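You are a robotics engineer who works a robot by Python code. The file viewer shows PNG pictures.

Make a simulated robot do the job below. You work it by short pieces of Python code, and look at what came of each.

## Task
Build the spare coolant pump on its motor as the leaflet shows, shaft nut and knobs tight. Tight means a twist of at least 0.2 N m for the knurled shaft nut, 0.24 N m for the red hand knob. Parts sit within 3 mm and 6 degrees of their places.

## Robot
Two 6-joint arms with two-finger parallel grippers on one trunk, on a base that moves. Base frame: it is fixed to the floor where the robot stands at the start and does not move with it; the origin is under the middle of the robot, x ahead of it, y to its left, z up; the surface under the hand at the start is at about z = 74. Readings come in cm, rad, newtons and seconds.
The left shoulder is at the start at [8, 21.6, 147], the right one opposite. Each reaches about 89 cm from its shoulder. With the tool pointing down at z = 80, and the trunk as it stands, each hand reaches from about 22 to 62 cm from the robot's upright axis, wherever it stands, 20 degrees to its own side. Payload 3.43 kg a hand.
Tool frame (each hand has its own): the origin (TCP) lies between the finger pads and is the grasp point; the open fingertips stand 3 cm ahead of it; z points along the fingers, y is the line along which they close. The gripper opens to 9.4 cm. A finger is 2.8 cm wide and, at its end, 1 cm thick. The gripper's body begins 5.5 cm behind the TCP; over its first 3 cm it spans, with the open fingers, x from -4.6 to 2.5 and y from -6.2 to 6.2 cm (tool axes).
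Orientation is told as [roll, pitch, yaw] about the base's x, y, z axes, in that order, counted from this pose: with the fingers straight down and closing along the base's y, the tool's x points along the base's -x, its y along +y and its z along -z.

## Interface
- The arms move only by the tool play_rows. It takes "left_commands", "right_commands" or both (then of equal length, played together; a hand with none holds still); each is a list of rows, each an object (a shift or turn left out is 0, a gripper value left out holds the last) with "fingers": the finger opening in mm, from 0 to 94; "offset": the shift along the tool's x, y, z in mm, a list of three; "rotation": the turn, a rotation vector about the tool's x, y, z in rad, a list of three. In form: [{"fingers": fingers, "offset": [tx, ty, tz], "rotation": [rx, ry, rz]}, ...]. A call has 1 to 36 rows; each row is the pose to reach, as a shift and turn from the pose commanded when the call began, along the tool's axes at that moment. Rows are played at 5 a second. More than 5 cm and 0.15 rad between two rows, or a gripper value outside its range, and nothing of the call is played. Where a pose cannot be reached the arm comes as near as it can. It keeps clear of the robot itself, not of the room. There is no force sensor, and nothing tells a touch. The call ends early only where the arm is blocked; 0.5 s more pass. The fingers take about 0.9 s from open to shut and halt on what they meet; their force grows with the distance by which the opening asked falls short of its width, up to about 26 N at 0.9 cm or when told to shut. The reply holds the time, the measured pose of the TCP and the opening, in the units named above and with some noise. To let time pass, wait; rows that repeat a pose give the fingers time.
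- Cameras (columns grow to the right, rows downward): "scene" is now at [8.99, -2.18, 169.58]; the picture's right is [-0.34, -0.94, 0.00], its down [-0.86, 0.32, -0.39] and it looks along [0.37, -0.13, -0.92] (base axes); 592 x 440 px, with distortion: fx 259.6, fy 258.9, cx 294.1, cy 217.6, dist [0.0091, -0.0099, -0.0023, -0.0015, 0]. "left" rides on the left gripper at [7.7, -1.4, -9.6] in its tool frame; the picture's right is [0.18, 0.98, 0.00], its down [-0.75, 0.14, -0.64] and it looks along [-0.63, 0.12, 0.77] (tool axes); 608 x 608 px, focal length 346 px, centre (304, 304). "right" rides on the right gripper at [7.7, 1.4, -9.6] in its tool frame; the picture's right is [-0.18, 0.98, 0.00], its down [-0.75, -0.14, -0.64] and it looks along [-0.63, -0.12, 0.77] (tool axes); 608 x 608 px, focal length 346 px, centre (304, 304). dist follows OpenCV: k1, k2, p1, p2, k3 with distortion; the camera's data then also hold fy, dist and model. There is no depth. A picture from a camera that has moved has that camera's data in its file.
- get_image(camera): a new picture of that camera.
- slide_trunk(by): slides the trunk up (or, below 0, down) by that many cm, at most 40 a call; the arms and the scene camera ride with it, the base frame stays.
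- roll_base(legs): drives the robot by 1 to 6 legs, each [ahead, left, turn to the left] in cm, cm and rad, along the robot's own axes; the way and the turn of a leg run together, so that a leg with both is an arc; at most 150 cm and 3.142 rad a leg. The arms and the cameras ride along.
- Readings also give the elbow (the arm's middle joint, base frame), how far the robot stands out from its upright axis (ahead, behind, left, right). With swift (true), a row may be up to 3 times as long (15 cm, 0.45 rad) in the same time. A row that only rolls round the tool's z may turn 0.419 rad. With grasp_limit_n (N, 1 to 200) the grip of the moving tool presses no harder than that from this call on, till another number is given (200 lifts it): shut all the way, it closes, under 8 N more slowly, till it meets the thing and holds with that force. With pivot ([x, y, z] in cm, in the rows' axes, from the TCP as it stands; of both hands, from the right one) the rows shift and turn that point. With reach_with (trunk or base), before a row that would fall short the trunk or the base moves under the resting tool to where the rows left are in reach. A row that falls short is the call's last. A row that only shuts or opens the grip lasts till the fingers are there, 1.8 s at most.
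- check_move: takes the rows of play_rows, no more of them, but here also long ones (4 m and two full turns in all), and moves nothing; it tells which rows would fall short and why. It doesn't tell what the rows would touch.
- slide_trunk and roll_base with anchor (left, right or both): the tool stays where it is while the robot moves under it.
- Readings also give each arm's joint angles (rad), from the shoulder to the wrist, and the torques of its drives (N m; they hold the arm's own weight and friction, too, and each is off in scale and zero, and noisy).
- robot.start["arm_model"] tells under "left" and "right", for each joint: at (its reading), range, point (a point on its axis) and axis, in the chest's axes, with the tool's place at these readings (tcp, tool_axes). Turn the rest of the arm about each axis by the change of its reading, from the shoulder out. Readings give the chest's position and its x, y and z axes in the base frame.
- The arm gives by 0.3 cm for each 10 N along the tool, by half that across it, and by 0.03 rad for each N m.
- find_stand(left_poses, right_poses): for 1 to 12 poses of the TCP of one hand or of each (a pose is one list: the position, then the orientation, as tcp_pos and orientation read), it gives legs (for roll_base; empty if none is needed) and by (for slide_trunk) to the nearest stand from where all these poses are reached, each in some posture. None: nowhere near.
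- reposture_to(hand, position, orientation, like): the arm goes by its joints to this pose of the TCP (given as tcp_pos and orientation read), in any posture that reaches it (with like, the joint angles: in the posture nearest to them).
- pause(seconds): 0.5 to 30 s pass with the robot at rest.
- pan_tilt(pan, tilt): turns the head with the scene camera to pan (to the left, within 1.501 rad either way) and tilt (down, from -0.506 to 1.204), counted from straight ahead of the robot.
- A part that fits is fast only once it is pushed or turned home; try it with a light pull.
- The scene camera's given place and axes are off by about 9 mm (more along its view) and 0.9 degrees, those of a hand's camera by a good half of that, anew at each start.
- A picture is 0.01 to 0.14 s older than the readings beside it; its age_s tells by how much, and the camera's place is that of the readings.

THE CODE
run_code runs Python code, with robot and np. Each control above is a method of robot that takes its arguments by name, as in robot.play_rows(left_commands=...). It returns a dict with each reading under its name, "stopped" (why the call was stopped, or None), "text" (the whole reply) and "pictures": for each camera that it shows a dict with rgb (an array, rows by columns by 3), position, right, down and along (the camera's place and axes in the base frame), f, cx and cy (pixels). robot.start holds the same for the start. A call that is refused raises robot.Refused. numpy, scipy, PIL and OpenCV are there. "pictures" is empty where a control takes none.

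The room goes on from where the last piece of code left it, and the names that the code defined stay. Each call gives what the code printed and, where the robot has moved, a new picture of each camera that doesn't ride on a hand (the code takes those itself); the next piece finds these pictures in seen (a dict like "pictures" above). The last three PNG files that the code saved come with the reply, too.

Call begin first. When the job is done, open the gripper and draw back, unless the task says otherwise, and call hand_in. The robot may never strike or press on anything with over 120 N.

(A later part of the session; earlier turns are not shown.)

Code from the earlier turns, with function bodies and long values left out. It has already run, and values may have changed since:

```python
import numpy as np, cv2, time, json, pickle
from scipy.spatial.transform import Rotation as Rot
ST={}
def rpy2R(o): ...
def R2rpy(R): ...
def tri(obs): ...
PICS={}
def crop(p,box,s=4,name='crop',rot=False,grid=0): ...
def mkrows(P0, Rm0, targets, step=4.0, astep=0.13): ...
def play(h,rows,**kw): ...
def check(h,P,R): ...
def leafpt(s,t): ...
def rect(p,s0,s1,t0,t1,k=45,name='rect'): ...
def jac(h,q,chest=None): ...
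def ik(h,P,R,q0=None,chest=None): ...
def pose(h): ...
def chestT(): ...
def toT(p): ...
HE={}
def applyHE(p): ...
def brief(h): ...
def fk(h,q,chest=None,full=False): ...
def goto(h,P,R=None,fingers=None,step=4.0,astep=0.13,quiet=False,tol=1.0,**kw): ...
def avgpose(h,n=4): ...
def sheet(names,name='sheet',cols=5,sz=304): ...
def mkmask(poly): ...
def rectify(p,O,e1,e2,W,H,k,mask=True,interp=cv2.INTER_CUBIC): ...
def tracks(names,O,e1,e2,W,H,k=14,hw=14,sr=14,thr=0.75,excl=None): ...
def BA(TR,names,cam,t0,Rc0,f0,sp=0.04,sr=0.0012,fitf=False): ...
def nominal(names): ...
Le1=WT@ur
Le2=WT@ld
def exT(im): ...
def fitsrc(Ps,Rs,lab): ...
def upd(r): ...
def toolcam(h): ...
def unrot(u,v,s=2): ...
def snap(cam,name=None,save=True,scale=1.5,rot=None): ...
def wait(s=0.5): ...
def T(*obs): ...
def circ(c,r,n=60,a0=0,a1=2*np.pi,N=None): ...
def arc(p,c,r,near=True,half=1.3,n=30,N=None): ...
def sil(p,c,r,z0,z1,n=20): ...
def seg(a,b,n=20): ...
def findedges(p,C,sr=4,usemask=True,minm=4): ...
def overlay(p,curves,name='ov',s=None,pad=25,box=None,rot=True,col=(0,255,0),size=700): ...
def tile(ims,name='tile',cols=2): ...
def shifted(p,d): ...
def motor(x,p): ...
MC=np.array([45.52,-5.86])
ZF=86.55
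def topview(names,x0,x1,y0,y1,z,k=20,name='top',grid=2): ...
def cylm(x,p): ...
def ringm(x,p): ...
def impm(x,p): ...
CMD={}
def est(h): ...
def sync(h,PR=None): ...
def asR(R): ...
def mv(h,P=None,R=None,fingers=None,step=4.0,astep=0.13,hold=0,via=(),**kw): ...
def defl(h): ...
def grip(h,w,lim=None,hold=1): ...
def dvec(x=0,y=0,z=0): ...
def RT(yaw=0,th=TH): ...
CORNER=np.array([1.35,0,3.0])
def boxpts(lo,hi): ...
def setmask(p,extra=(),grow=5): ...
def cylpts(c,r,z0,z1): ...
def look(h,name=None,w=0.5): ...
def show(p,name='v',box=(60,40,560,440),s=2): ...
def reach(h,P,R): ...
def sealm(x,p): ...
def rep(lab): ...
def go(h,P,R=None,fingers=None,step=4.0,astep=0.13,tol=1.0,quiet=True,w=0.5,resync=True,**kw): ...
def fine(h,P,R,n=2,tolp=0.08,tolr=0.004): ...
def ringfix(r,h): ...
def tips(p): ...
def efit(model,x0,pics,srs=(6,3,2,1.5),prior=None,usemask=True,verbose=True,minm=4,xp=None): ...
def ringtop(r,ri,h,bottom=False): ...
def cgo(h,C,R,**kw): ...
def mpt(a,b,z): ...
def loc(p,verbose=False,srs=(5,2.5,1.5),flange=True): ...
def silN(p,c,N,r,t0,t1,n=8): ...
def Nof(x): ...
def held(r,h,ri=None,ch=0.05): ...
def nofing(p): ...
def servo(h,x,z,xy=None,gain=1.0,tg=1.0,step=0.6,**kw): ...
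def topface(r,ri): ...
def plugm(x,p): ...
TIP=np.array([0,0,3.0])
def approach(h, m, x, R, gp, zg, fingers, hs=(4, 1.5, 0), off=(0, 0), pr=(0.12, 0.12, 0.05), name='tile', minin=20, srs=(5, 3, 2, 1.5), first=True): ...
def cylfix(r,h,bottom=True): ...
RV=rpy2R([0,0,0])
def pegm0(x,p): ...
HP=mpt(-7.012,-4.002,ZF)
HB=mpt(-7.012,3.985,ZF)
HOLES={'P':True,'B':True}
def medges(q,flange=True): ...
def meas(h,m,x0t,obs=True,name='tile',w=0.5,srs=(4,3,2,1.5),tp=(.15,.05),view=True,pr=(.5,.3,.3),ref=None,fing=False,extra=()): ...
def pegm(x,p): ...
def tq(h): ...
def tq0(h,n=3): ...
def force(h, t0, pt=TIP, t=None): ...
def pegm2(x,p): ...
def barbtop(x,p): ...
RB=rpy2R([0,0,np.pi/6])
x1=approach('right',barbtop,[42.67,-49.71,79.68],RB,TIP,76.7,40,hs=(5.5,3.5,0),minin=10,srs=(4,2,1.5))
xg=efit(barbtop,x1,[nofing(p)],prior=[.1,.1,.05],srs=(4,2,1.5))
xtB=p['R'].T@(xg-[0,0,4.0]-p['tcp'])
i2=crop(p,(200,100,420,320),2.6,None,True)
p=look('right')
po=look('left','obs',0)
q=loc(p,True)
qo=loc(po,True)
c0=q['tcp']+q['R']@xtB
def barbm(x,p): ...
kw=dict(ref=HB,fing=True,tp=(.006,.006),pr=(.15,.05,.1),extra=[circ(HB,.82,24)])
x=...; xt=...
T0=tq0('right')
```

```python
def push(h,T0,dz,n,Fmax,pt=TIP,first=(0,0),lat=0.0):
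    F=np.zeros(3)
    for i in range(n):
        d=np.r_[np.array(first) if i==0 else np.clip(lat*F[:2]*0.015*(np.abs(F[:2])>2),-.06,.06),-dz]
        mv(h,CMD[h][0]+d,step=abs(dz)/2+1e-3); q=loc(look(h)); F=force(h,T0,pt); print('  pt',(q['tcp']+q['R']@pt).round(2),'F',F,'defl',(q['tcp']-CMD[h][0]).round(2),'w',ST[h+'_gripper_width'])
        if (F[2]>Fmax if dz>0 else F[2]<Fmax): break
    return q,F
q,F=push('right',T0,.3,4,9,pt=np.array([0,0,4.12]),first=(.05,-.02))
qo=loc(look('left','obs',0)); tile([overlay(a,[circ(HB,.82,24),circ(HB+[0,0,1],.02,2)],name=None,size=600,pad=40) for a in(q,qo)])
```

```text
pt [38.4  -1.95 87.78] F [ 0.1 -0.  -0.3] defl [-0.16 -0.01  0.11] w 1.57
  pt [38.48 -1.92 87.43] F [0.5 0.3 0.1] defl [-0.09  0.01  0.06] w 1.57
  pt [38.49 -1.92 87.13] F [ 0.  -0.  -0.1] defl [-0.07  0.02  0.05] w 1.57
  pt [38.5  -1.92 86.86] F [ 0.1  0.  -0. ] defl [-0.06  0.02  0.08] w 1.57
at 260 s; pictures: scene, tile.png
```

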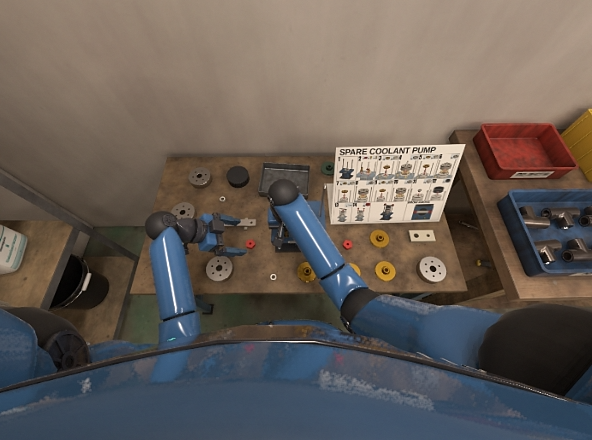

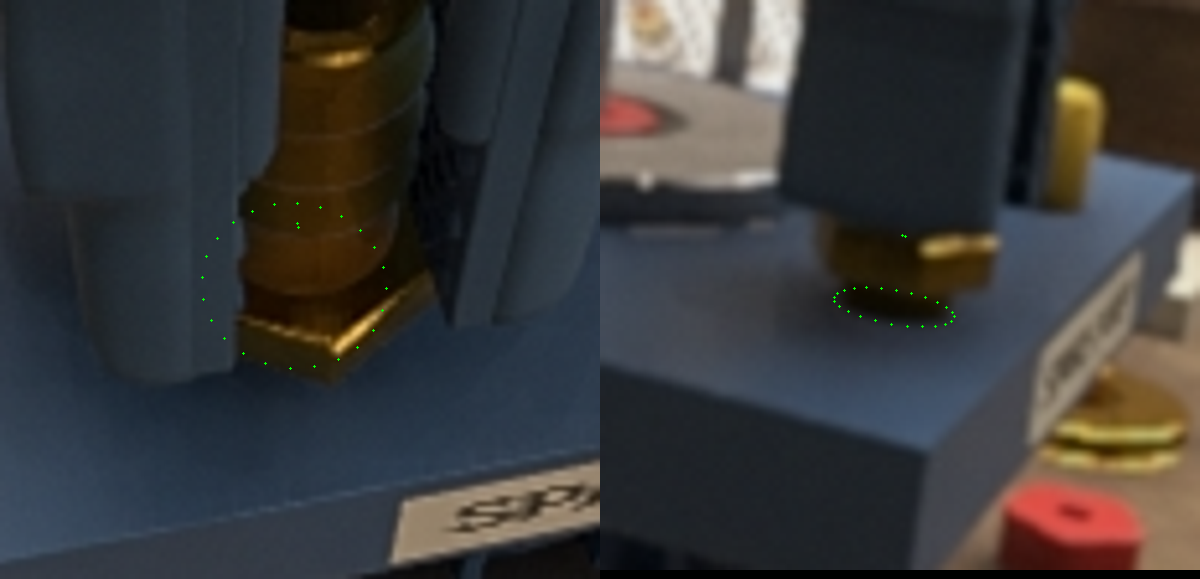

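```python
ptB=np.array([0,0,4.12])
q,F=push('right',T0,.22,7,17,pt=ptB)
qo=loc(look('left','obs',0)); tile([overlay(a,[circ(HB,.82,24)],name=None,size=600,pad=40) for a in(q,qo)])
print('pull'); q,F=push('right',T0,-.2,6,-2.5,pt=ptB)
```

```text
pt [38.48 -1.91 86.68] F [ 1.6 -0.   0.7] defl [-0.09  0.02  0.13] w 1.57
  pt [38.51 -1.91 86.45] F [ 0.   0.  -0.6] defl [-0.06  0.03  0.12] w 1.57
  pt [38.52 -1.9  86.4 ] F [ 1.7 -0.6  3.7] defl [-0.05  0.04  0.28] w 1.57
  pt [38.52 -1.9  86.4 ] F [ 1.3 -1.2  8.1] defl [-0.05  0.04  0.51] w 1.57
  pt [38.53 -1.89 86.4 ] F [ 0.5 -1.9 12.5] defl [-0.04  0.04  0.72] w 1.57
  pt [38.54 -1.89 86.22] F [ 0.3 -2.4 15.4] defl [-0.05  0.05  0.76] w 1.57
  pt [38.54 -1.89 86.14] F [ 0.1 -2.6 17.7] defl [-0.04  0.06  0.9 ] w 1.57
pull
  pt [38.54 -1.89 86.14] F [ 0.6 -2.1 14.1] defl [-0.04  0.05  0.71] w 1.57
  pt [38.54 -1.89 86.14] F [ 1.  -1.5 10. ] defl [-0.04  0.05  0.51] w 1.57
  pt [38.54 -1.89 86.14] F [ 1.7 -0.8  5.4] defl [-0.04  0.06  0.31] w 1.57
  pt [38.54 -1.89 86.14] F [-0.  -0.1  1.2] defl [-0.04  0.05  0.11] w 1.57
  pt [38.52 -1.92 86.4 ] F [ 0.3  0.5 -0.1] defl [-0.04  0.01  0.16] w 1.57
  pt [38.5  -1.92 86.52] F [ 1.6 -0.2 -0.6] defl [-0.07  0.02  0.09] w 1.57
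at 274 s; pictures: scene, tile.png
```

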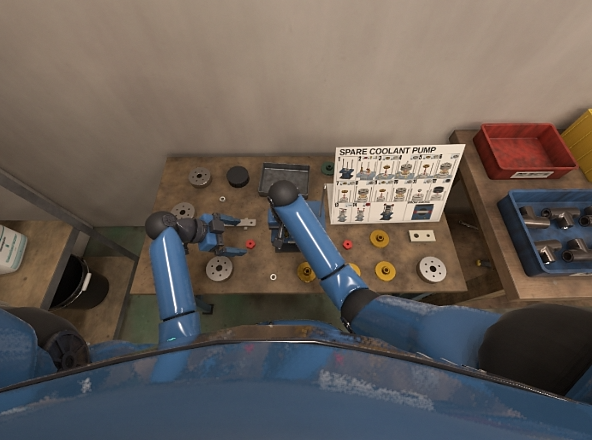

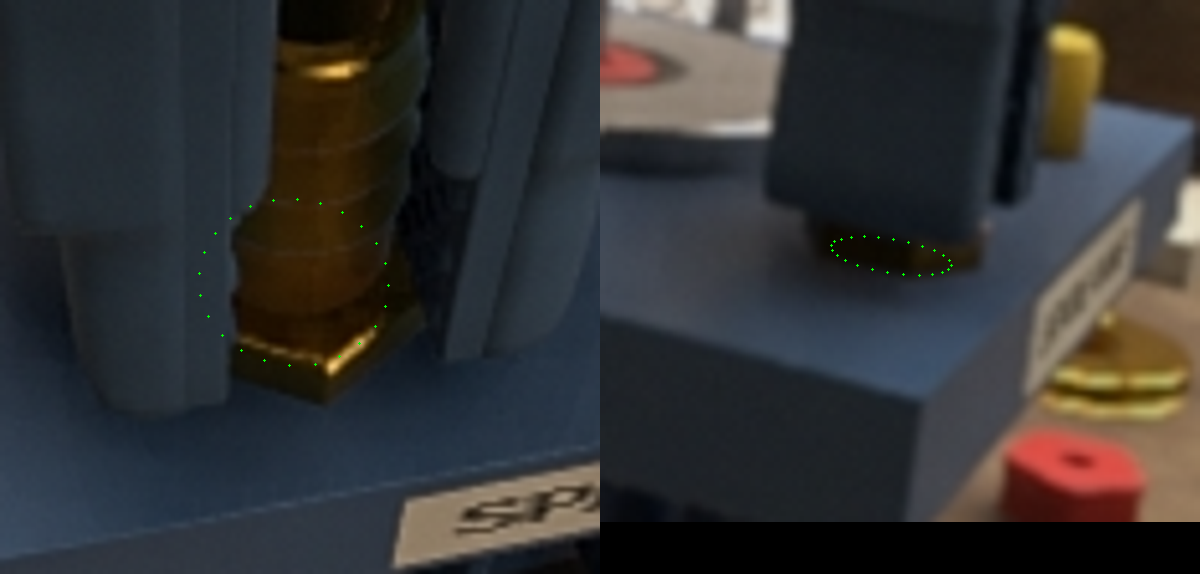

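```python
q,F=push('right',T0,.25,4,6,pt=ptB)
mv('right',CMD['right'][0]+[0,0,.2],step=.2); grip('right',36)
mv('right',CMD['right'][0]+[0,0,4.5],step=1.5)
go('left',[36,9,91],[0,-0.85,-1.35])
p=look('right'); po=look('left','obs',0); q=loc(p,True); qo=loc(po,True)
def hexpts(c,a,R=1.3): return np.array([[c[0]+R*np.cos(a+k*np.pi/3),c[1]+R*np.sin(a+k*np.pi/3),c[2]] for k in range(7)])
def hexm(x,p):
    H=hexpts(x[:3],x[3],x[4]); o=[]
    for k in range(6):
        mid=(H[k]+H[k+1])/2; n=mid-x[:3]
        if n@(p['position']-mid)>0.2*np.linalg.norm(n)*np.linalg.norm((p['position']-mid)[:2]): o.append(seg(H[k],H[k+1],10)[1:-1])
    if p['cam']=='right': o+=[circ(np.array(x[:3])+[0,0,3.98],.53,24)]
    return o
xs=efit(hexm,np.r_[HB,0,1.3],[q,qo],prior=[.05,.05,.3,.2,.05],srs=(3,2,1.5))
tile([overlay(a,hexm(xs,a),name=None,size=700,pad=35) for a in(q,qo)]); crop(qo,(230,150,400,300),6,'c',True)
```

```text
pt [38.52 -1.91 86.25] F [ 0.2  0.  -0.9] defl [-0.05  0.02  0.07] w 1.57
  pt [38.53 -1.89 86.15] F [-0.6 -0.2  3.6] defl [-0.04  0.05  0.21] w 1.57
  pt [38.52 -1.89 86.15] F [-1.5 -1.3  8.7] defl [-0.04  0.05  0.46] w 1.57
fit [-0.024 -0.022 -0.076 -0.002  0.001  0.002] n 80 inl 74 med 0.12
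fit [-0.1   -0.156  0.159  0.002  0.001  0.   ] n 214 inl 163 med 0.33
fit [38.493 -1.88  86.625  0.003  1.257] n 51 inl 51 med 0.11
at 282 s; pictures: scene, tile.png, c.png
```

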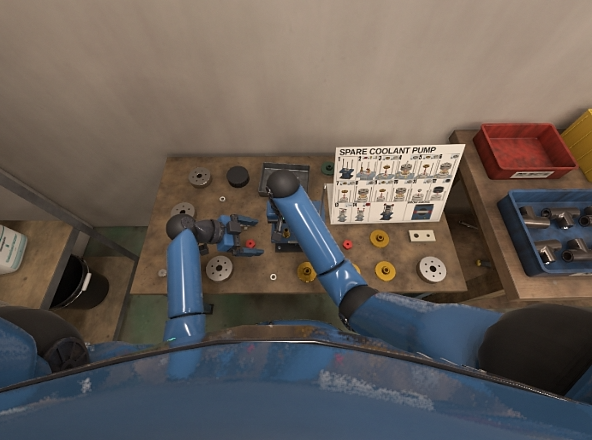

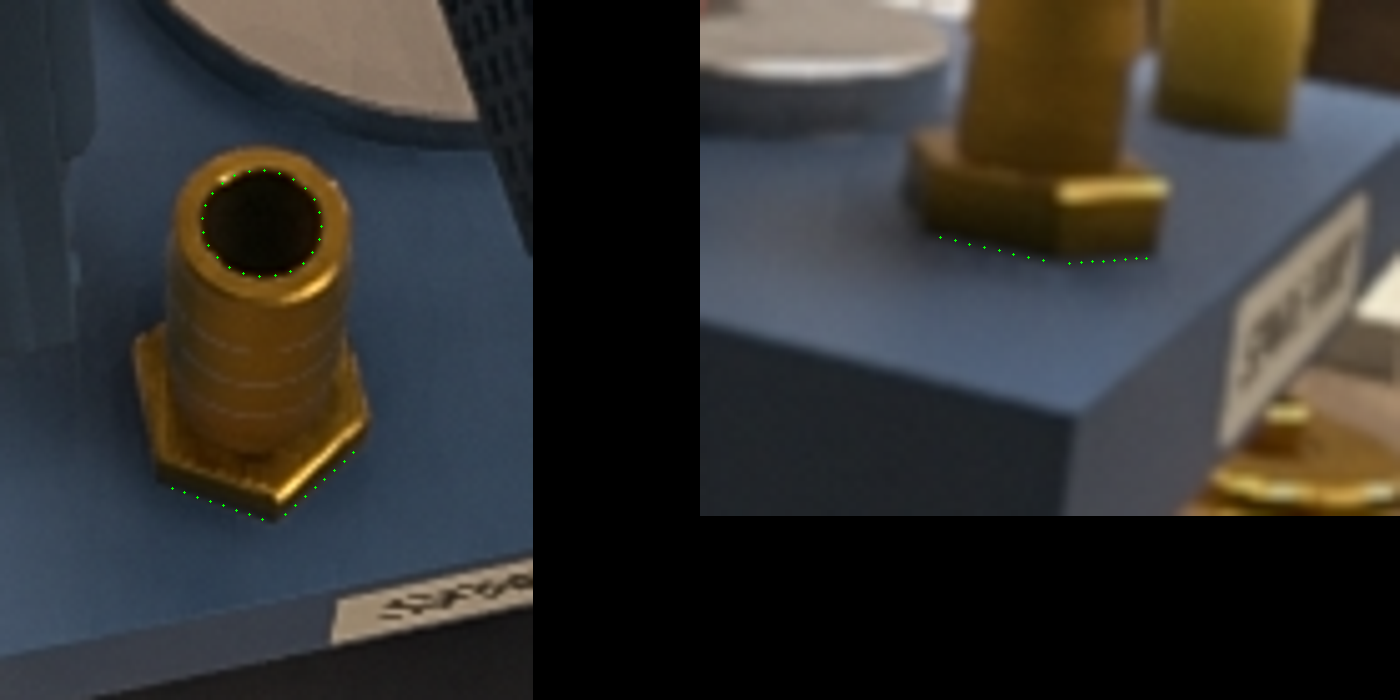

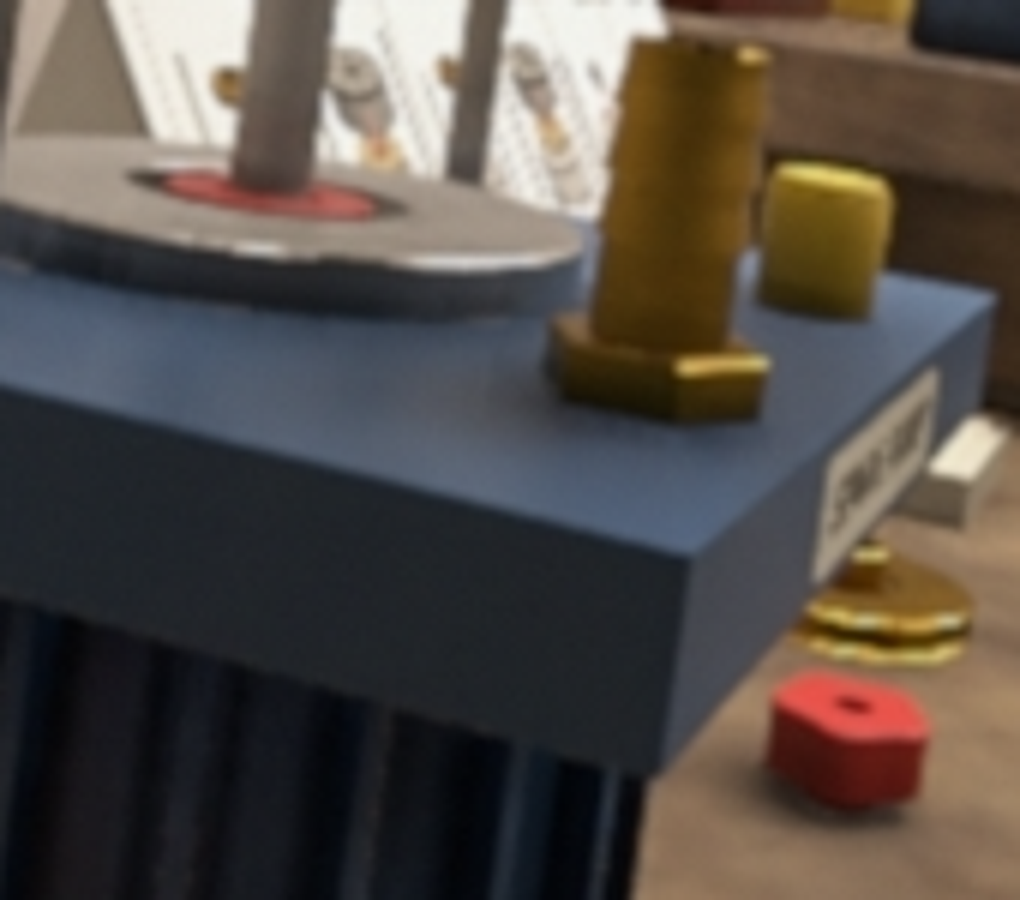

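```python
print(CMD['right'][0]); grip('right',0)
mv('right',np.r_[CMD['right'][0][:2],90.62+3+.5],step=.5); T0=tq0('right',2)
q,F=push('right',T0,.3,9,33)
mv('right',CMD['right'][0]+[0,0,2.6],step=.5); grip('right',36)
p=look('right'); po=look('left','obs',0); q=loc(p); qo=loc(po)
xs=efit(hexm,np.r_[HB,0,1.26],[q,qo],prior=[.05,.05,.3,.2,.05],srs=(3,2,1.5))
```

```text
[38.566 -1.943 94.504]
  pt [38.56 -1.92 90.97] F [ 0.2  0.  -0. ] defl [-0.    0.03  0.15] w 0.0
  pt [38.49 -1.91 90.55] F [-0.1 -0.1  0.8] defl [-0.07  0.04  0.03] w 0.0
  pt [38.49 -1.91 90.55] F [-0.7 -0.7  5.4] defl [-0.07  0.03  0.33] w 0.0
  pt [38.5  -1.9  90.54] F [-1.5 -1.5 11.7] defl [-0.07  0.05  0.62] w 0.0
  pt [38.5  -1.9  90.54] F [-1.9 -2.6 18. ] defl [-0.07  0.05  0.92] w 0.0
  pt [38.5  -1.9  90.54] F [-0.8 -3.5 24.4] defl [-0.09  0.04  1.22] w 0.0
  pt [38.5  -1.9  90.53] F [-3.5 -4.4 31.3] defl [-0.09  0.04  1.51] w 0.0
  pt [38.49 -1.9  90.54] F [-4.1 -5.3 37.4] defl [-0.1   0.04  1.82] w 0.0
fit [38.488 -1.877 86.625  0.003  1.246] n 52 inl 50 med 0.13
at 297 s; pictures: scene
```

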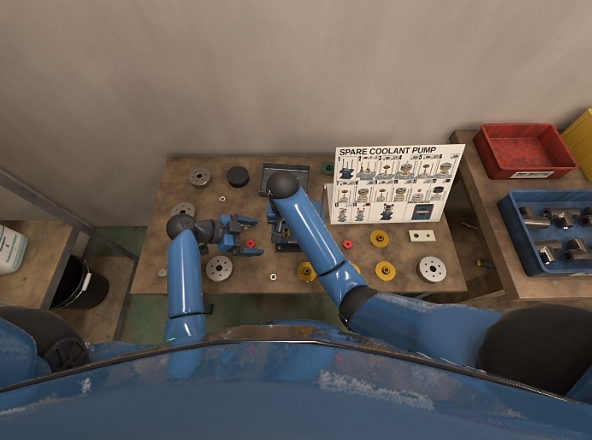

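```python
Pq=q['tcp']; dxy=HB[:2]-Pq[:2]; print(Pq,dxy)
Rc_=CMD['right'][1]; Z=lambda a: Rot.from_euler('z',a).as_matrix()
mv('right',CMD['right'][0]+np.r_[dxy,0],Z(.52)@Rc_,fingers=28); q=loc(look('right')); print(q['tcp'],R2rpy(q['R']))
mv('right',CMD['right'][0]+np.r_[HB[:2]-q['tcp'][:2],90.6-q['tcp'][2]],step=1); T0=tq0('right',2); q=loc(look('right')); print(q['tcp'])
print(grip('right',0)); mv('right',CMD['right'][0]+[0,0,-.12]); wait(); print(force('right',T0),tq('right')[6])
for k in range(4):
    mv('right',None,Z(-np.pi/12)@CMD['right'][1],astep=.1); wait(); print(k,force('right',T0),tq('right')[6],R2rpy(pose('right')[1]))
q,F=push('right',T0,-.2,2,-2.5,pt=TIP)
q,F=push('right',T0,.2,3,3,pt=TIP)
```

```text
[38.468 -1.906 94.425] [0.032 0.017]
[38.521 -1.869 94.383] [0.001 0.002 0.519]
[38.469 -1.899 90.625]
1.56
[-0.5 -0.2  1.2] -0.01
0 [ 1.1 -0.1  0.4] -0.04 [0.    0.002 0.257]
1 [-0.3  0.2  1.6] -0.03 [-0.001  0.    -0.009]
2 [0.6 0.4 1.4] -0.04 [ 0.001  0.    -0.269]
3 [-0.3  0.1  1.2] -0.05 [ 0.     0.001 -0.532]
  pt [38.51 -1.88 87.7 ] F [-0.1 -0.  -0.6] defl [-0.07  0.06  0.09] w 1.45
  pt [38.51 -1.86 87.97] F [-0.2 -0.1 -0.1] defl [-0.07  0.09  0.16] w 1.45
  pt [38.52 -1.85 87.78] F [-0.5 -0.   0.1] defl [-0.05  0.09  0.16] w 1.45
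  pt [38.52 -1.84 87.59] F [-0.6 -0.1 -0.3] defl [-0.05  0.1   0.17] w 1.45
  pt [38.46 -1.85 87.61] F [-0.3 -0.9  5.8] defl [-0.12  0.1   0.4 ] w 1.45
at 315 s; pictures: scene
```

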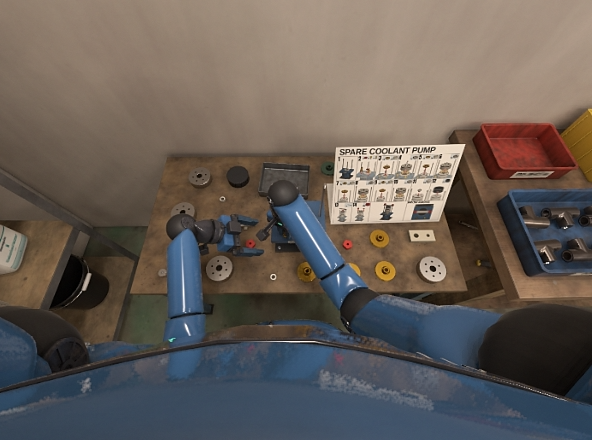

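```python
mv('right',CMD['right'][0]+[0,0,.18],step=.2); grip('right',30)
mv('right',CMD['right'][0]+[0,0,4.3],step=1.5); mv('right',CMD['right'][0]+[-2,-2,0],RV); grip('right',60)
p=look('right'); po=look('left','obs',0); q=loc(p); qo=loc(po)
xs=efit(hexm,np.r_[HB,0,1.26],[q,qo],prior=[.05,.05,.3,.2,.05],srs=(3,2,1.5))
tile([overlay(a,hexm(xs,a),name=None,size=600,pad=45) for a in(q,qo)])
go('right',[34,-16,94],[0,-.2,0],fingers=94); p1=look('right','f1',0)
go('left',[33,14,93],[0,-.4,-.5]); 
go('right',[35,-14,88],[0,0.05,0.0]); p2=look('right','f2',0)
topview(['f1','f2'],22,44,-30,10,75,k=22)
```

```text
fit [38.492 -1.876 86.63   0.26   1.243] n 61 inl 58 med 0.11
at 326 s; pictures: scene, tile.png, top.png
```

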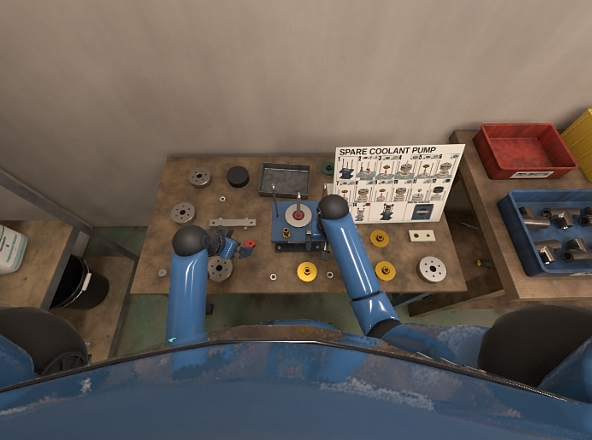

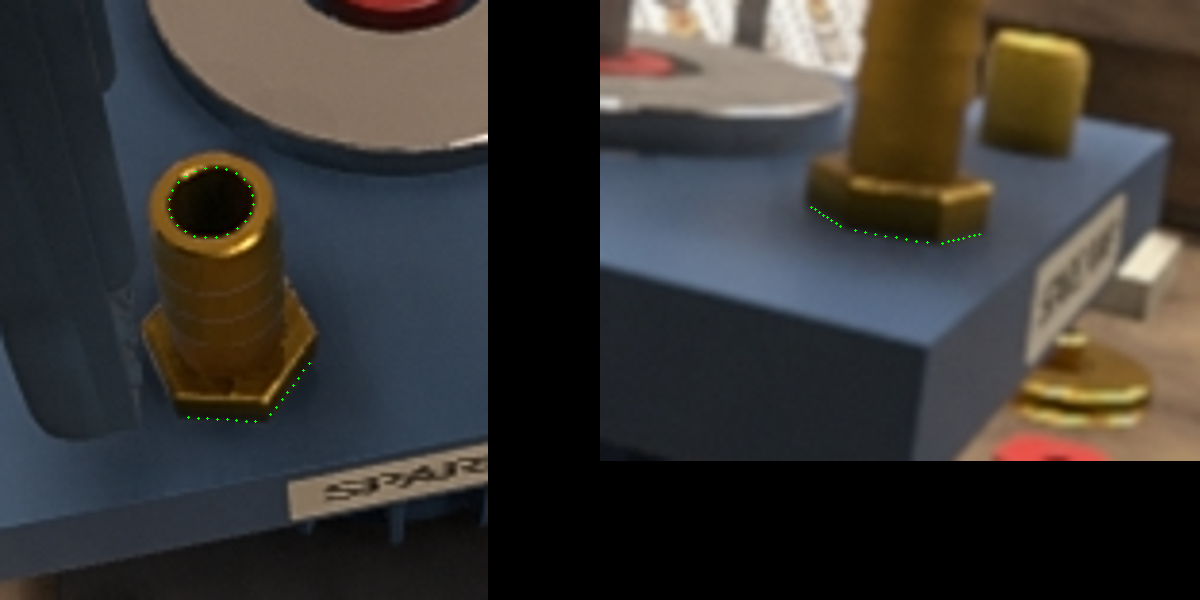

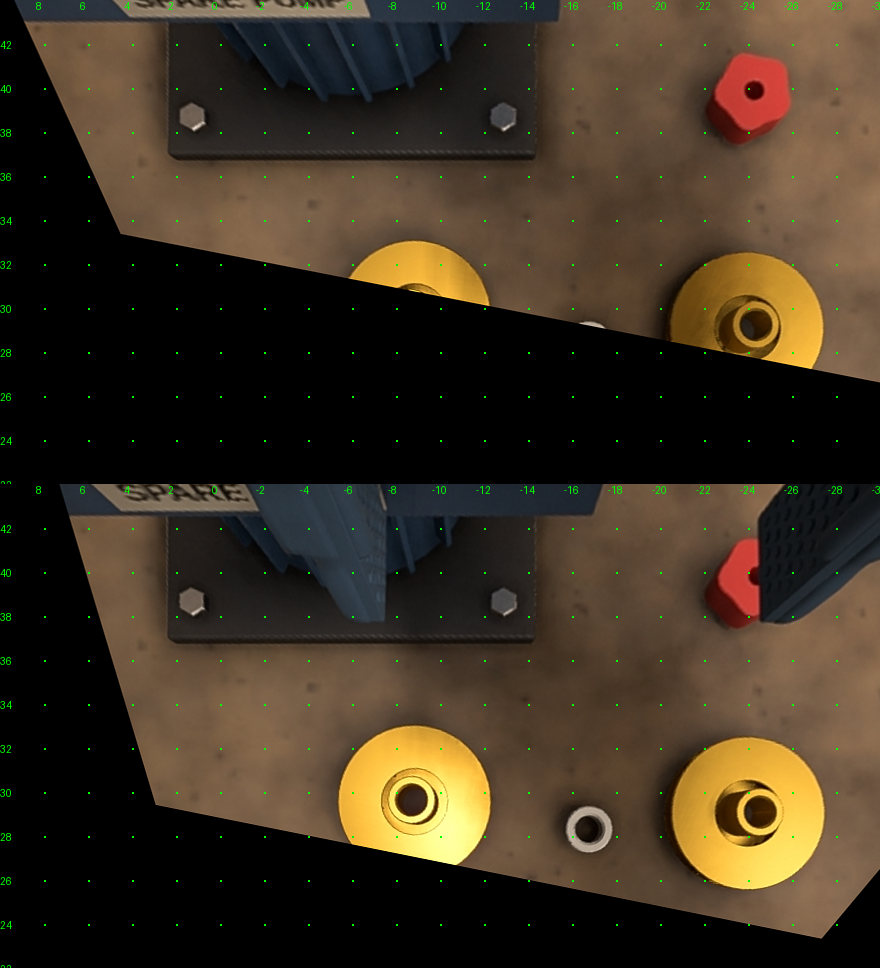

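```python
brief('right'); print(tq('right'), PICS['f2']['tcp']-CMD['right'][0], tips(PICS['f2']))
mv('right',CMD['right'][0]+[-3,0,0]); mv('right',CMD['right'][0]+[0,0,8],rpy2R([0,-.1,0]))
lib15=r'''
def gridbox(lo,hi,d=0.7):
    ax=[np.linspace(a,b,max(2,int(np.ceil((b-a)/d))+1)) for a,b in zip(lo,hi)]
    G=np.stack(np.meshgrid(*ax,indexing='ij'),-1).reshape(-1,3)
    return G[((G==np.array(lo))|(G==np.array(hi))).any(1)]
def handpts(h,w):
    o=[];w=w/2
    for s in(1,-1):
        for lo,hi in [((-1.4,w,1.1),(1.4,w+1.05,3.0)),((-1.4,w,-5.5),(1.4,w+1.5,1.1))]: o.append(gridbox(lo,hi,.5)*[1,s,1])
    o+=[gridbox((-2.5,-5.0,-7.2),(2.5,5.0,-5.5)),gridbox((-3.2,-5.3,-10.2),(2.6,5.3,-7.0)),gridbox((-4.7,-2,-10.2),(-3.2,2,-6.0))]
    for z,r in((-11,3.4),(-13,3.5),(-15,3),(-18,3.3),(-20.5,4.2),(-23,3.3)): o.append(circ([0,0,z],r,24))
    t,Rc=HE[h][:2]; o.append(gridbox((-1.7,-1.5,-2.7),(1.7,1.5,.1))@Rc.T+t); o.append(seg([3,0,-12.5],t+[0,0,-1],8))
    return np.vstack(o)
def sdbox(X,lo,hi):
    c=(np.array(lo)+hi)/2; e=(np.array(hi)-lo)/2; d=np.abs(X-c)-e; return np.linalg.norm(np.maximum(d,0),axis=1)+np.minimum(d.max(1),0)
def sdcyl(X,c,r,z0,z1):
    a=np.linalg.norm(X[:,:2]-np.array(c[:2]),axis=1)-r; b=np.maximum(z0-X[:,2],X[:,2]-z1); return np.hypot(np.maximum(a,0),np.maximum(b,0))+np.minimum(np.maximum(a,b),0)
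def sdleaf(X):
    n=np.cross(Le2,Le1); D=X-np.array([64.4,-18.2,99.]); return sdbox(np.c_[D@Le1,D@Le2,D@n],(-.5,-.5,-3),(43,30.5,.6))
ENV={'table':('b',(21.5,-64,60),(82,52,74)),'flange':('b',(36.5,-14.85,84.5),(51.5,3.1,ZF)),'mbase':('b',(36.8,-14.3,74),(54,2.3,75.3)),'mbody':('c',MC,6.6,74,85),
'rodL':('c',mpt(0,7.2,0),.4,86,105.4),'rodR':('c',mpt(0,-7.2,0),.4,86,105.4),'shaft':('c',MC,.6,86,100.9),'seat':('c',MC,4.5,86,87.37),'barb':('c',HB,.9,86,90.65),'barbhex':('c',HB,1.3,86,87.25),'plug':('c',HP,.9,86,88.6),
'tray':('b',(60,-12,74),(78,10,78)),'block':('b',(40.3,-56.5,74),(45,-47.4,75.7)),'wall':('b',(83,-200,0),(120,200,250)),'bar':('b',(45.8,10,74),(51,28.2,76.1)),
'casA':('c',(69.7,34.8),4.5,74,77),'casB':('c',(52.5,38.4),4.5,74,77),'casC':('c',(30.5,21.6),4.5,74,77),'casD':('c',(29.6,-52.1),4.5,74,77),'cap':('c',(69.8,19.2),4.5,74,77.4),
'knobL':('c',(39.6,11.9),1.9,74,76.5),'knobR':('c',(39.2,-24),1.9,74,76.5),'nut':('c',(29.2,41),1.5,74,76.2),
'spA':('c',(59.8,24.6),1.1,74,75),'spB':('c',(40,37.7),1.1,74,75),'spC':('c',(27.6,3),1.1,74,75),'spD':('c',(28.35,-16.7),1.1,74,75)}
for k,c in (('impA',(29.6,-8.8)),('impB',(29.1,-23.95)),('impC',(42.05,-36.2)),('impD',(29.66,-36.35))): ENV[k]=('c',c,3.5,74,75); ENV[k+'h']=('c',c,1,74,76)
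HELD={'left':None,'right':None}
def envdist(X,ign=()):
    o={k:(sdbox(X,*v[1:]) if v[0]=='b' else sdcyl(X,*v[1:])).min() for k,v in ENV.items() if k not in ign}
    o['leaflet']=sdleaf(X).min(); return o
def clearance(h,P,R,w=None,ign=(),arm=True):
    w=ST[h+'_gripper_width'] if w is None else w
    H=handpts(h,w)
    if HELD[h] is not None and 'held' not in ign: H=np.vstack([H,HELD[h]])
    X=P+H@R.T; o=envdist(X,ign)
    oh='left' if h=='right' else 'right'; Po,Ro=pose(oh); Y=Po+handpts(oh,ST[oh+'_gripper_width'])@Ro.T
    from scipy.spatial import cKDTree
    o['otherhand']=cKDTree(Y).query(X[::3])[0].min()-.5
    return o
def pathcheck(h,P0,Rm0,targets,w,ign=(),margin=.45):
    worst={}; Pa,Ra=P0,Rm0; st=clearance(h,P0,Rm0,w,ign)
    for Pb,Rb in targets:
        rv=Rot.from_matrix(Ra.T@Rb).as_rotvec(); n=int(max(np.linalg.norm(Pb-Pa)/1.0,np.linalg.norm(rv)/.08))+1
        for i in range(1,n+1):
            for k,v in clearance(h,Pa+(Pb-Pa)*i/n,Ra@Rot.from_rotvec(rv*i/n).as_matrix(),w,ign).items(): worst[k]=min(worst.get(k,99),v)
        Pa,Ra=Pb,Rb
    return {k:round(float(v),2) for k,v in worst.items() if v<margin and v<st[k]-.03}
IGN={'left':set(),'right':set()}
def mv(h,P=None,R=None,fingers=None,step=4.0,astep=0.13,hold=0,via=(),ign=(),margin=.45,**kw):
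    P0,Rm0=CMD[h]; P=P0 if P is None else np.array(P,float); R=Rm0 if R is None else asR(R)
    tg=[(np.array(a,float),asR(b)) for a,b in via]+[(P,R)]
    d=pose(h)[0]-P0; d=d if np.linalg.norm(d)<3 else d*0
    w=max(ST[h+'_gripper_width'],0 if fingers is None else fingers/10) if (fingers is None or np.linalg.norm(P-P0)<6) else fingers/10
    bad=pathcheck(h,P0+d,Rm0,[(a+d,b) for a,b in tg],w,set(ign)|IGN[h],margin)
    if bad: raise RuntimeError('too close: %s'%bad)
    rows=mkrows(P0,Rm0,[(a,b,fingers) for a,b in tg],step,astep); rows+=[rows[-1]]*hold
    assert len(rows)<=36,len(rows)
    r=play(h,rows,**kw); CMD[h]=(P,R)
    if 'short' in r['text'] or 'block' in r['text']: print('NOTE:',[l for l in r['text'].split('\n') if 'short' in l or 'block' in l])
    return r
def near(h,P,R,w=None,n=4,ign=()):
    o=clearance(h,np.array(P,float),asR(R),w,ign); return {k:round(float(o[k]),2) for k in sorted(o,key=o.get)[:n]}
def Zr(a): return Rot.from_euler('z',a).as_matrix()
'''
exec(lib15); open('lib15.py','w').write(lib15)
t=time.time(); print(near('right',PICS['f2']['tcp'],PICS['f2']['R'],9.4)); print(time.time()-t)
print(near('right',HB+[0,0,4.05],[0,0,.26],2.8))
```

```text
right t 325.9 P [ 34.92 -14.09  88.11] rpy [-0.005  0.046 -0.006] w 9.38 q [-0.32 -0.    0.    1.78  0.01 -1.82  0.32] 
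[-0.29  8.43 -0.1   6.7   0.02 -0.08  0.  ] [-0.05  -0.141  0.16 ] [[ 33.487  -9.462  85.198]
 [ 36.184  -9.475  85.073]
 [ 33.441 -18.841  85.253]
 [ 36.138 -18.855  85.129]]
{'flange': 0.2, 'plug': 1.27, 'mbody': 3.03, 'seat': 4.91}
0.05104804039001465
{'barbhex': 0.36, 'barb': 0.5, 'seat': 0.93, 'flange': 1.05}
at 328 s; pictures: scene
```

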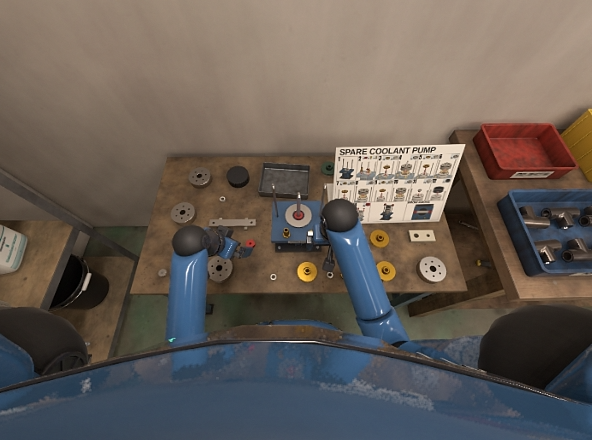

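```python
RB=rpy2R([0,0,.26]); IGN['right']={'barb','barbhex'}
go('right',[35,-3,95.5],RB,fingers=30)
x1=approach('right',barbtop,[*HB[:2],90.6],RB,TIP,87.6,30,hs=(4.2,3.4,0),minin=10,srs=(4,2,1.5))
print(grip('right',0,lim=10)); mv('right',None,Zr(-.255)@CMD['right'][1],astep=.06); wait(); print(ST['right_gripper_width']); grip('right',30)
mv('right',CMD['right'][0]+[0,0,4.3],step=1.5); q=loc(look('right'))
xs=efit(hexm,np.r_[HB+[0,0,.07],0,1.25],[q],prior=[.05,.05,.03,.2,.02],srs=(3,2,1.5)); IGN['right']=set()
tile([overlay(q,hexm(xs,q),name=None,size=500,pad=45)])
```

```text
dz 4.2 part [38.57 -1.88 90.62] inl 29 / 40 grip pt - goal [ 0.09 -0.11  0.16] rot [ 2. -0. -2.]
dz 3.4 part [38.47 -1.8  90.6 ] inl 33 / 40 grip pt - goal [ 0.06  0.12 -0.13] rot [ 1.  1. -3.]
dz 0 part [38.54 -1.93 90.62] inl 26 / 39 grip pt - goal [-0.07  0.06  0.06] rot [-0.  1.  8.]
1.49
1.49
fit [38.495 -1.881 86.621  0.009  1.25 ] n 33 inl 31 med 0.18
at 340 s; pictures: scene, tile.png
```

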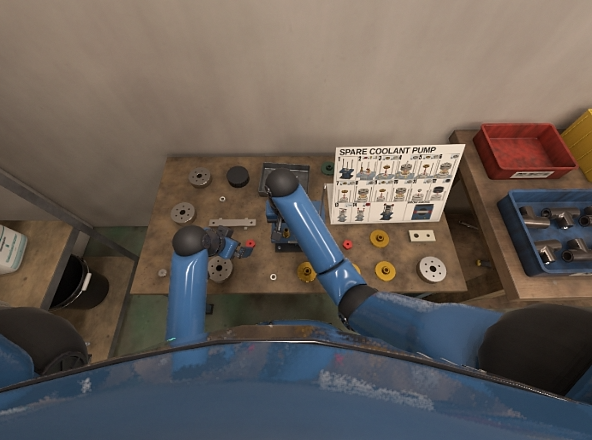

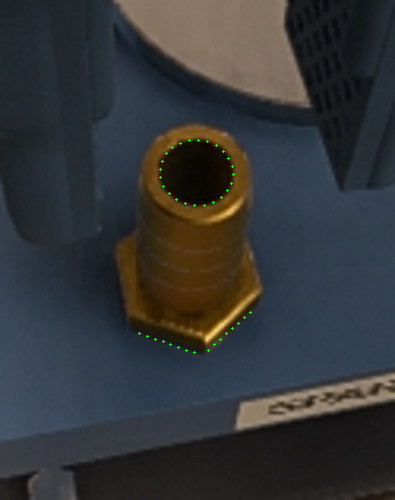

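```python
OBS={'right':([36,-26,101],[0,-0.9,1.05]),'left':([36,14.3,101],[0,-0.9,-1.05])}
go('right',[34,-8,97],[0,-.3,0],w=0); go('right',[35,-24,101],[0,-.7,.6],fingers=94,w=0,resync=False); go('right',*OBS['right'],resync=False)
def trunk(z):
    by=z-ST['chest position'][2]
    if abs(by)>.5:
        r=upd(robot.slide_trunk(by=float(by),anchor='both')); wait()
        if r['stopped']: print(r['stopped'])
        sync('left');sync('right')
    print('chest',ST['chest position'][2])
trunk(138)
mSP=ringtop(1.06,.66,.97,True)
R=RT(0); print(reach('left',np.array([59.77,24.59,74.1])-R@CORNER,R),near('left',np.array([59.77,24.59,74.1])-R@CORNER,R,4))
cgo('left',[52,24,86],R,fingers=40); IGN['left']={'table','spA'}
x1=approach('left',mSP,[59.77,24.59,74.0],R,CORNER,74.08,40,hs=(5,2.5,1.1,0),pr=(.08,.12,.05),minin=14)
```

```text
chest 138.16
(array([ 0.16,  0.26,  0.  ,  1.03,  0.23, -0.52, -0.31]), 1.0) {'table': 0.06, 'bar': 0.54, 'spA': 0.89, 'cap': 3.92}
dz 5 part [59.81 24.52 74.02] inl 76 / 80 grip pt - goal [-0.03  0.1   0.01] rot [ 3. -2.  2.]
dz 2.5 part [59.77 24.58 74.  ] inl 73 / 82 grip pt - goal [ 0.03 -0.03 -0.07] rot [-6. -2. -7.]
dz 1.1 part [59.81 24.62 74.06] inl 66 / 83 grip pt - goal [-0.   -0.06  0.03] rot [3. 6. 2.]
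dz 0 part [59.79 24.51 74.06] inl 56 / 84 grip pt - goal [-0.05 -0.01  0.05] rot [3. 6. 3.]
at 356 s; pictures: scene, tile.png
```

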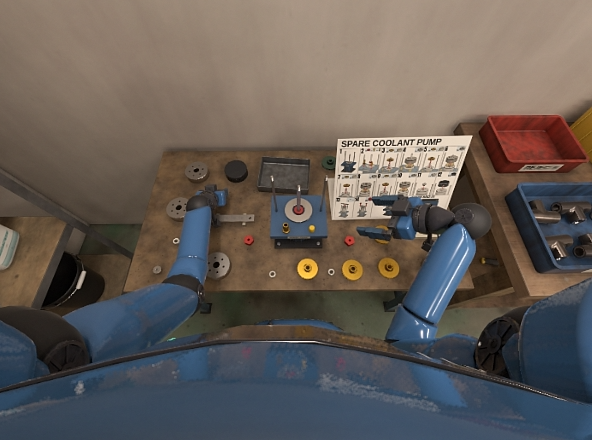

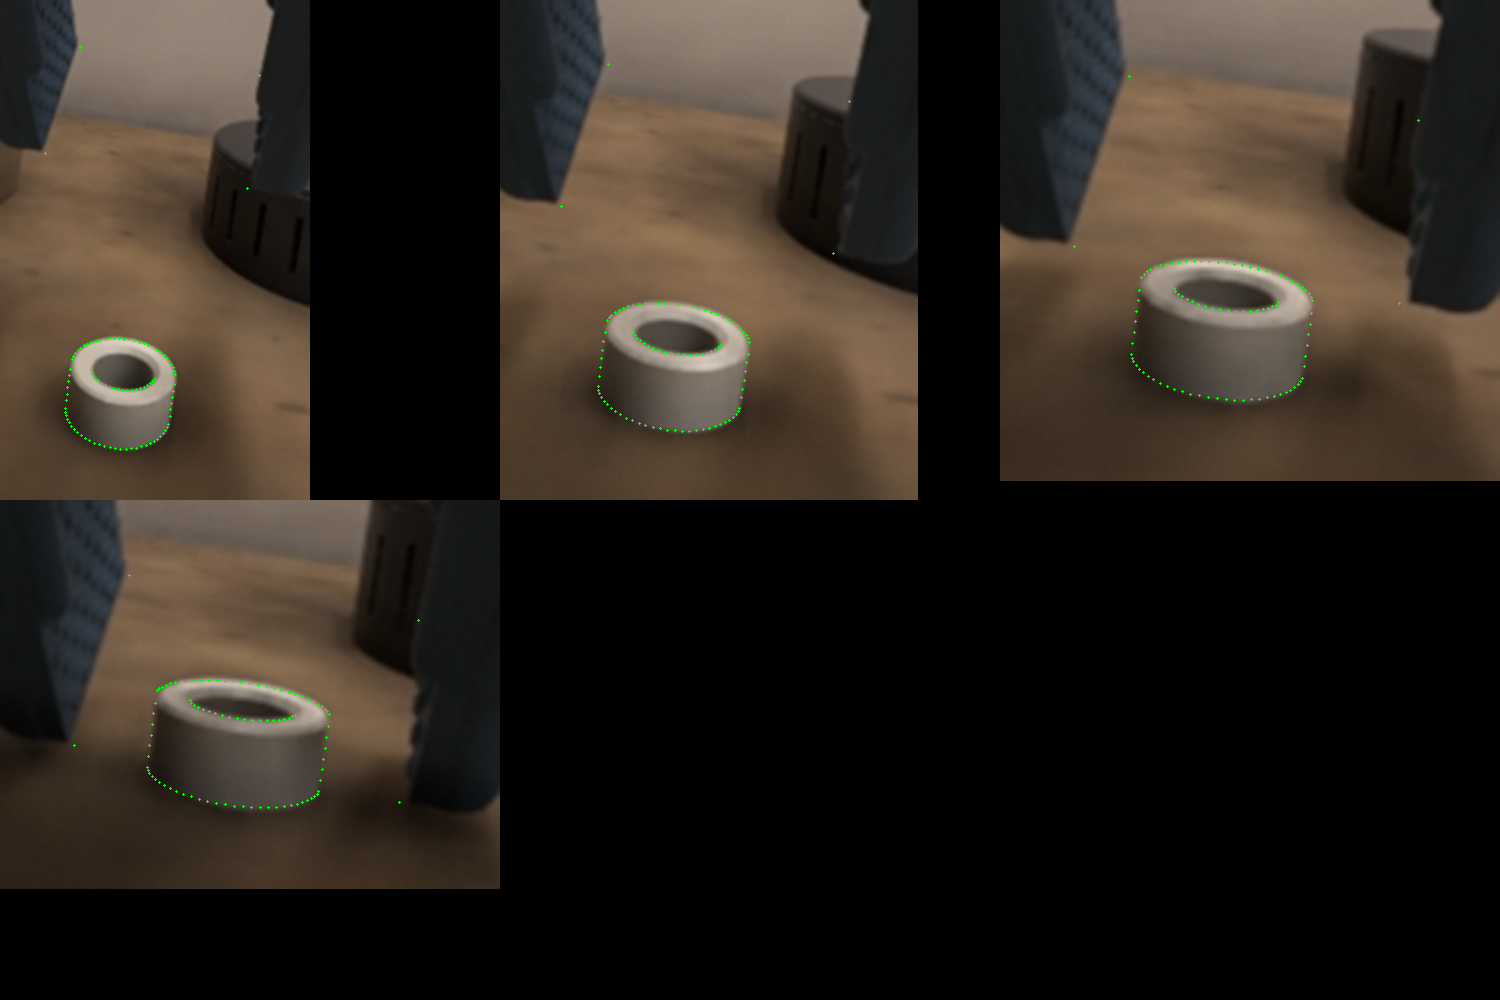

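```python
def inhand(h,m,xt,name='tile',pr=(.4,.2,.3),tp=(.15,.05),fing=False,w=.5):
    p=look(h,w=w); c=p['tcp']+p['R']@xt[0]; N=p['R']@xt[1]; q=setmask(dict(p),grow=1) if fing else nofing(p)
    x=efit(m,np.r_[c,N[:2]/N[2]],[q],srs=(5,3,2,1.5),prior=list(pr)+list(tp),verbose=False)
    xt=(p['R'].T@(x[:3]-p['tcp']),p['R'].T@Nof(x)); print('in hand',xt[0].round(2),'tilt',x[3:].round(3),'inl',efit.inl,'/',efit.n,'w',ST[h+'_gripper_width'])
    inhand.im=overlay(p,m(x,p),name=name,size=600,pad=35); return xt
def take(h,key,x1,lim,lift=3):
    p=approach.p; xt=(p['R'].T@(x1[:3]-p['tcp']),p['R'].T@[0,0,1.]); xt[0][1]=0
    print('width',grip(h,0,lim=lim)); 
    for k in (key,key+'h'): ENV.pop(k,None)
    mv(h,CMD[h][0]+[0,0,lift],step=.8); IGN[h]=set(); print('expected',xt[0].round(2)); return xt
mHS=held(1.06,1.0,.66)
mv('left',CMD['left'][0]+[0.03,0,-.03]); xt=take('left','spA',x1,14); xt=inhand('left',mHS,xt)
```

```text
width 1.96
expected [1.37 0.   3.09]
in hand [ 1.27 -0.02  3.14] tilt [-0.027 -0.007] inl 63 / 84 w 1.96
at 359 s; pictures: scene, tile.png
```

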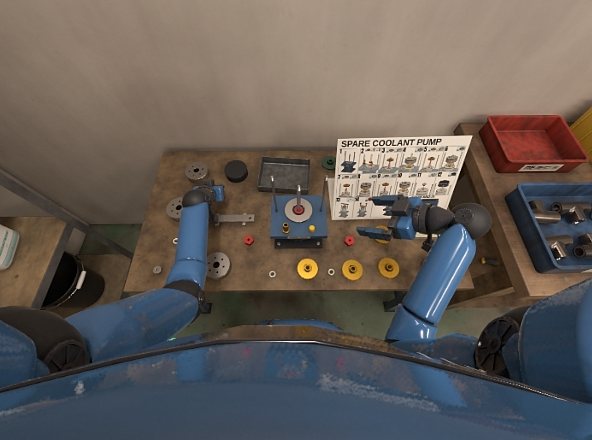

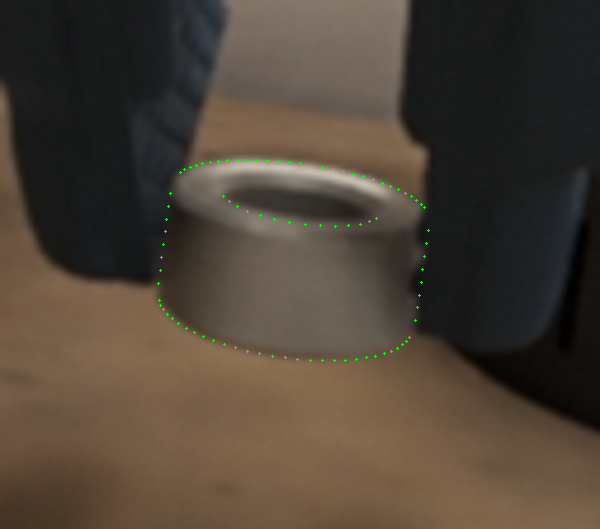

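```python
def pgo(h,xt,C,R,**kw):
    R=asR(R); go(h,np.array(C,float)-R@xt[0],R,**kw)
R=RT(0)
pgo('left',xt,[55,22,92],R,w=0,step=3); pgo('left',xt,[39,12,103],R,w=0,resync=False,step=3); pgo('left',xt,[39,MC[1],103],R,resync=False,step=3)
pgo('left',xt,[*MC,102.3],R,step=2)
x,xt=meas('left',mHS,xt,w=0)
```

```text
off [-0.13  0.01] z 102.36 tilt [ 0.041 -0.004] inl 93 / 140 | tool [ 1.35 -0.02  3.06] w 1.96 | defl [-0.02  0.    0.06] loc 131 [-0.08  0.07  0.05] tq [-0.2, 9.71] [6.81, -0.36, 0.47, -0.04]
at 367 s; pictures: scene, tile.png
```

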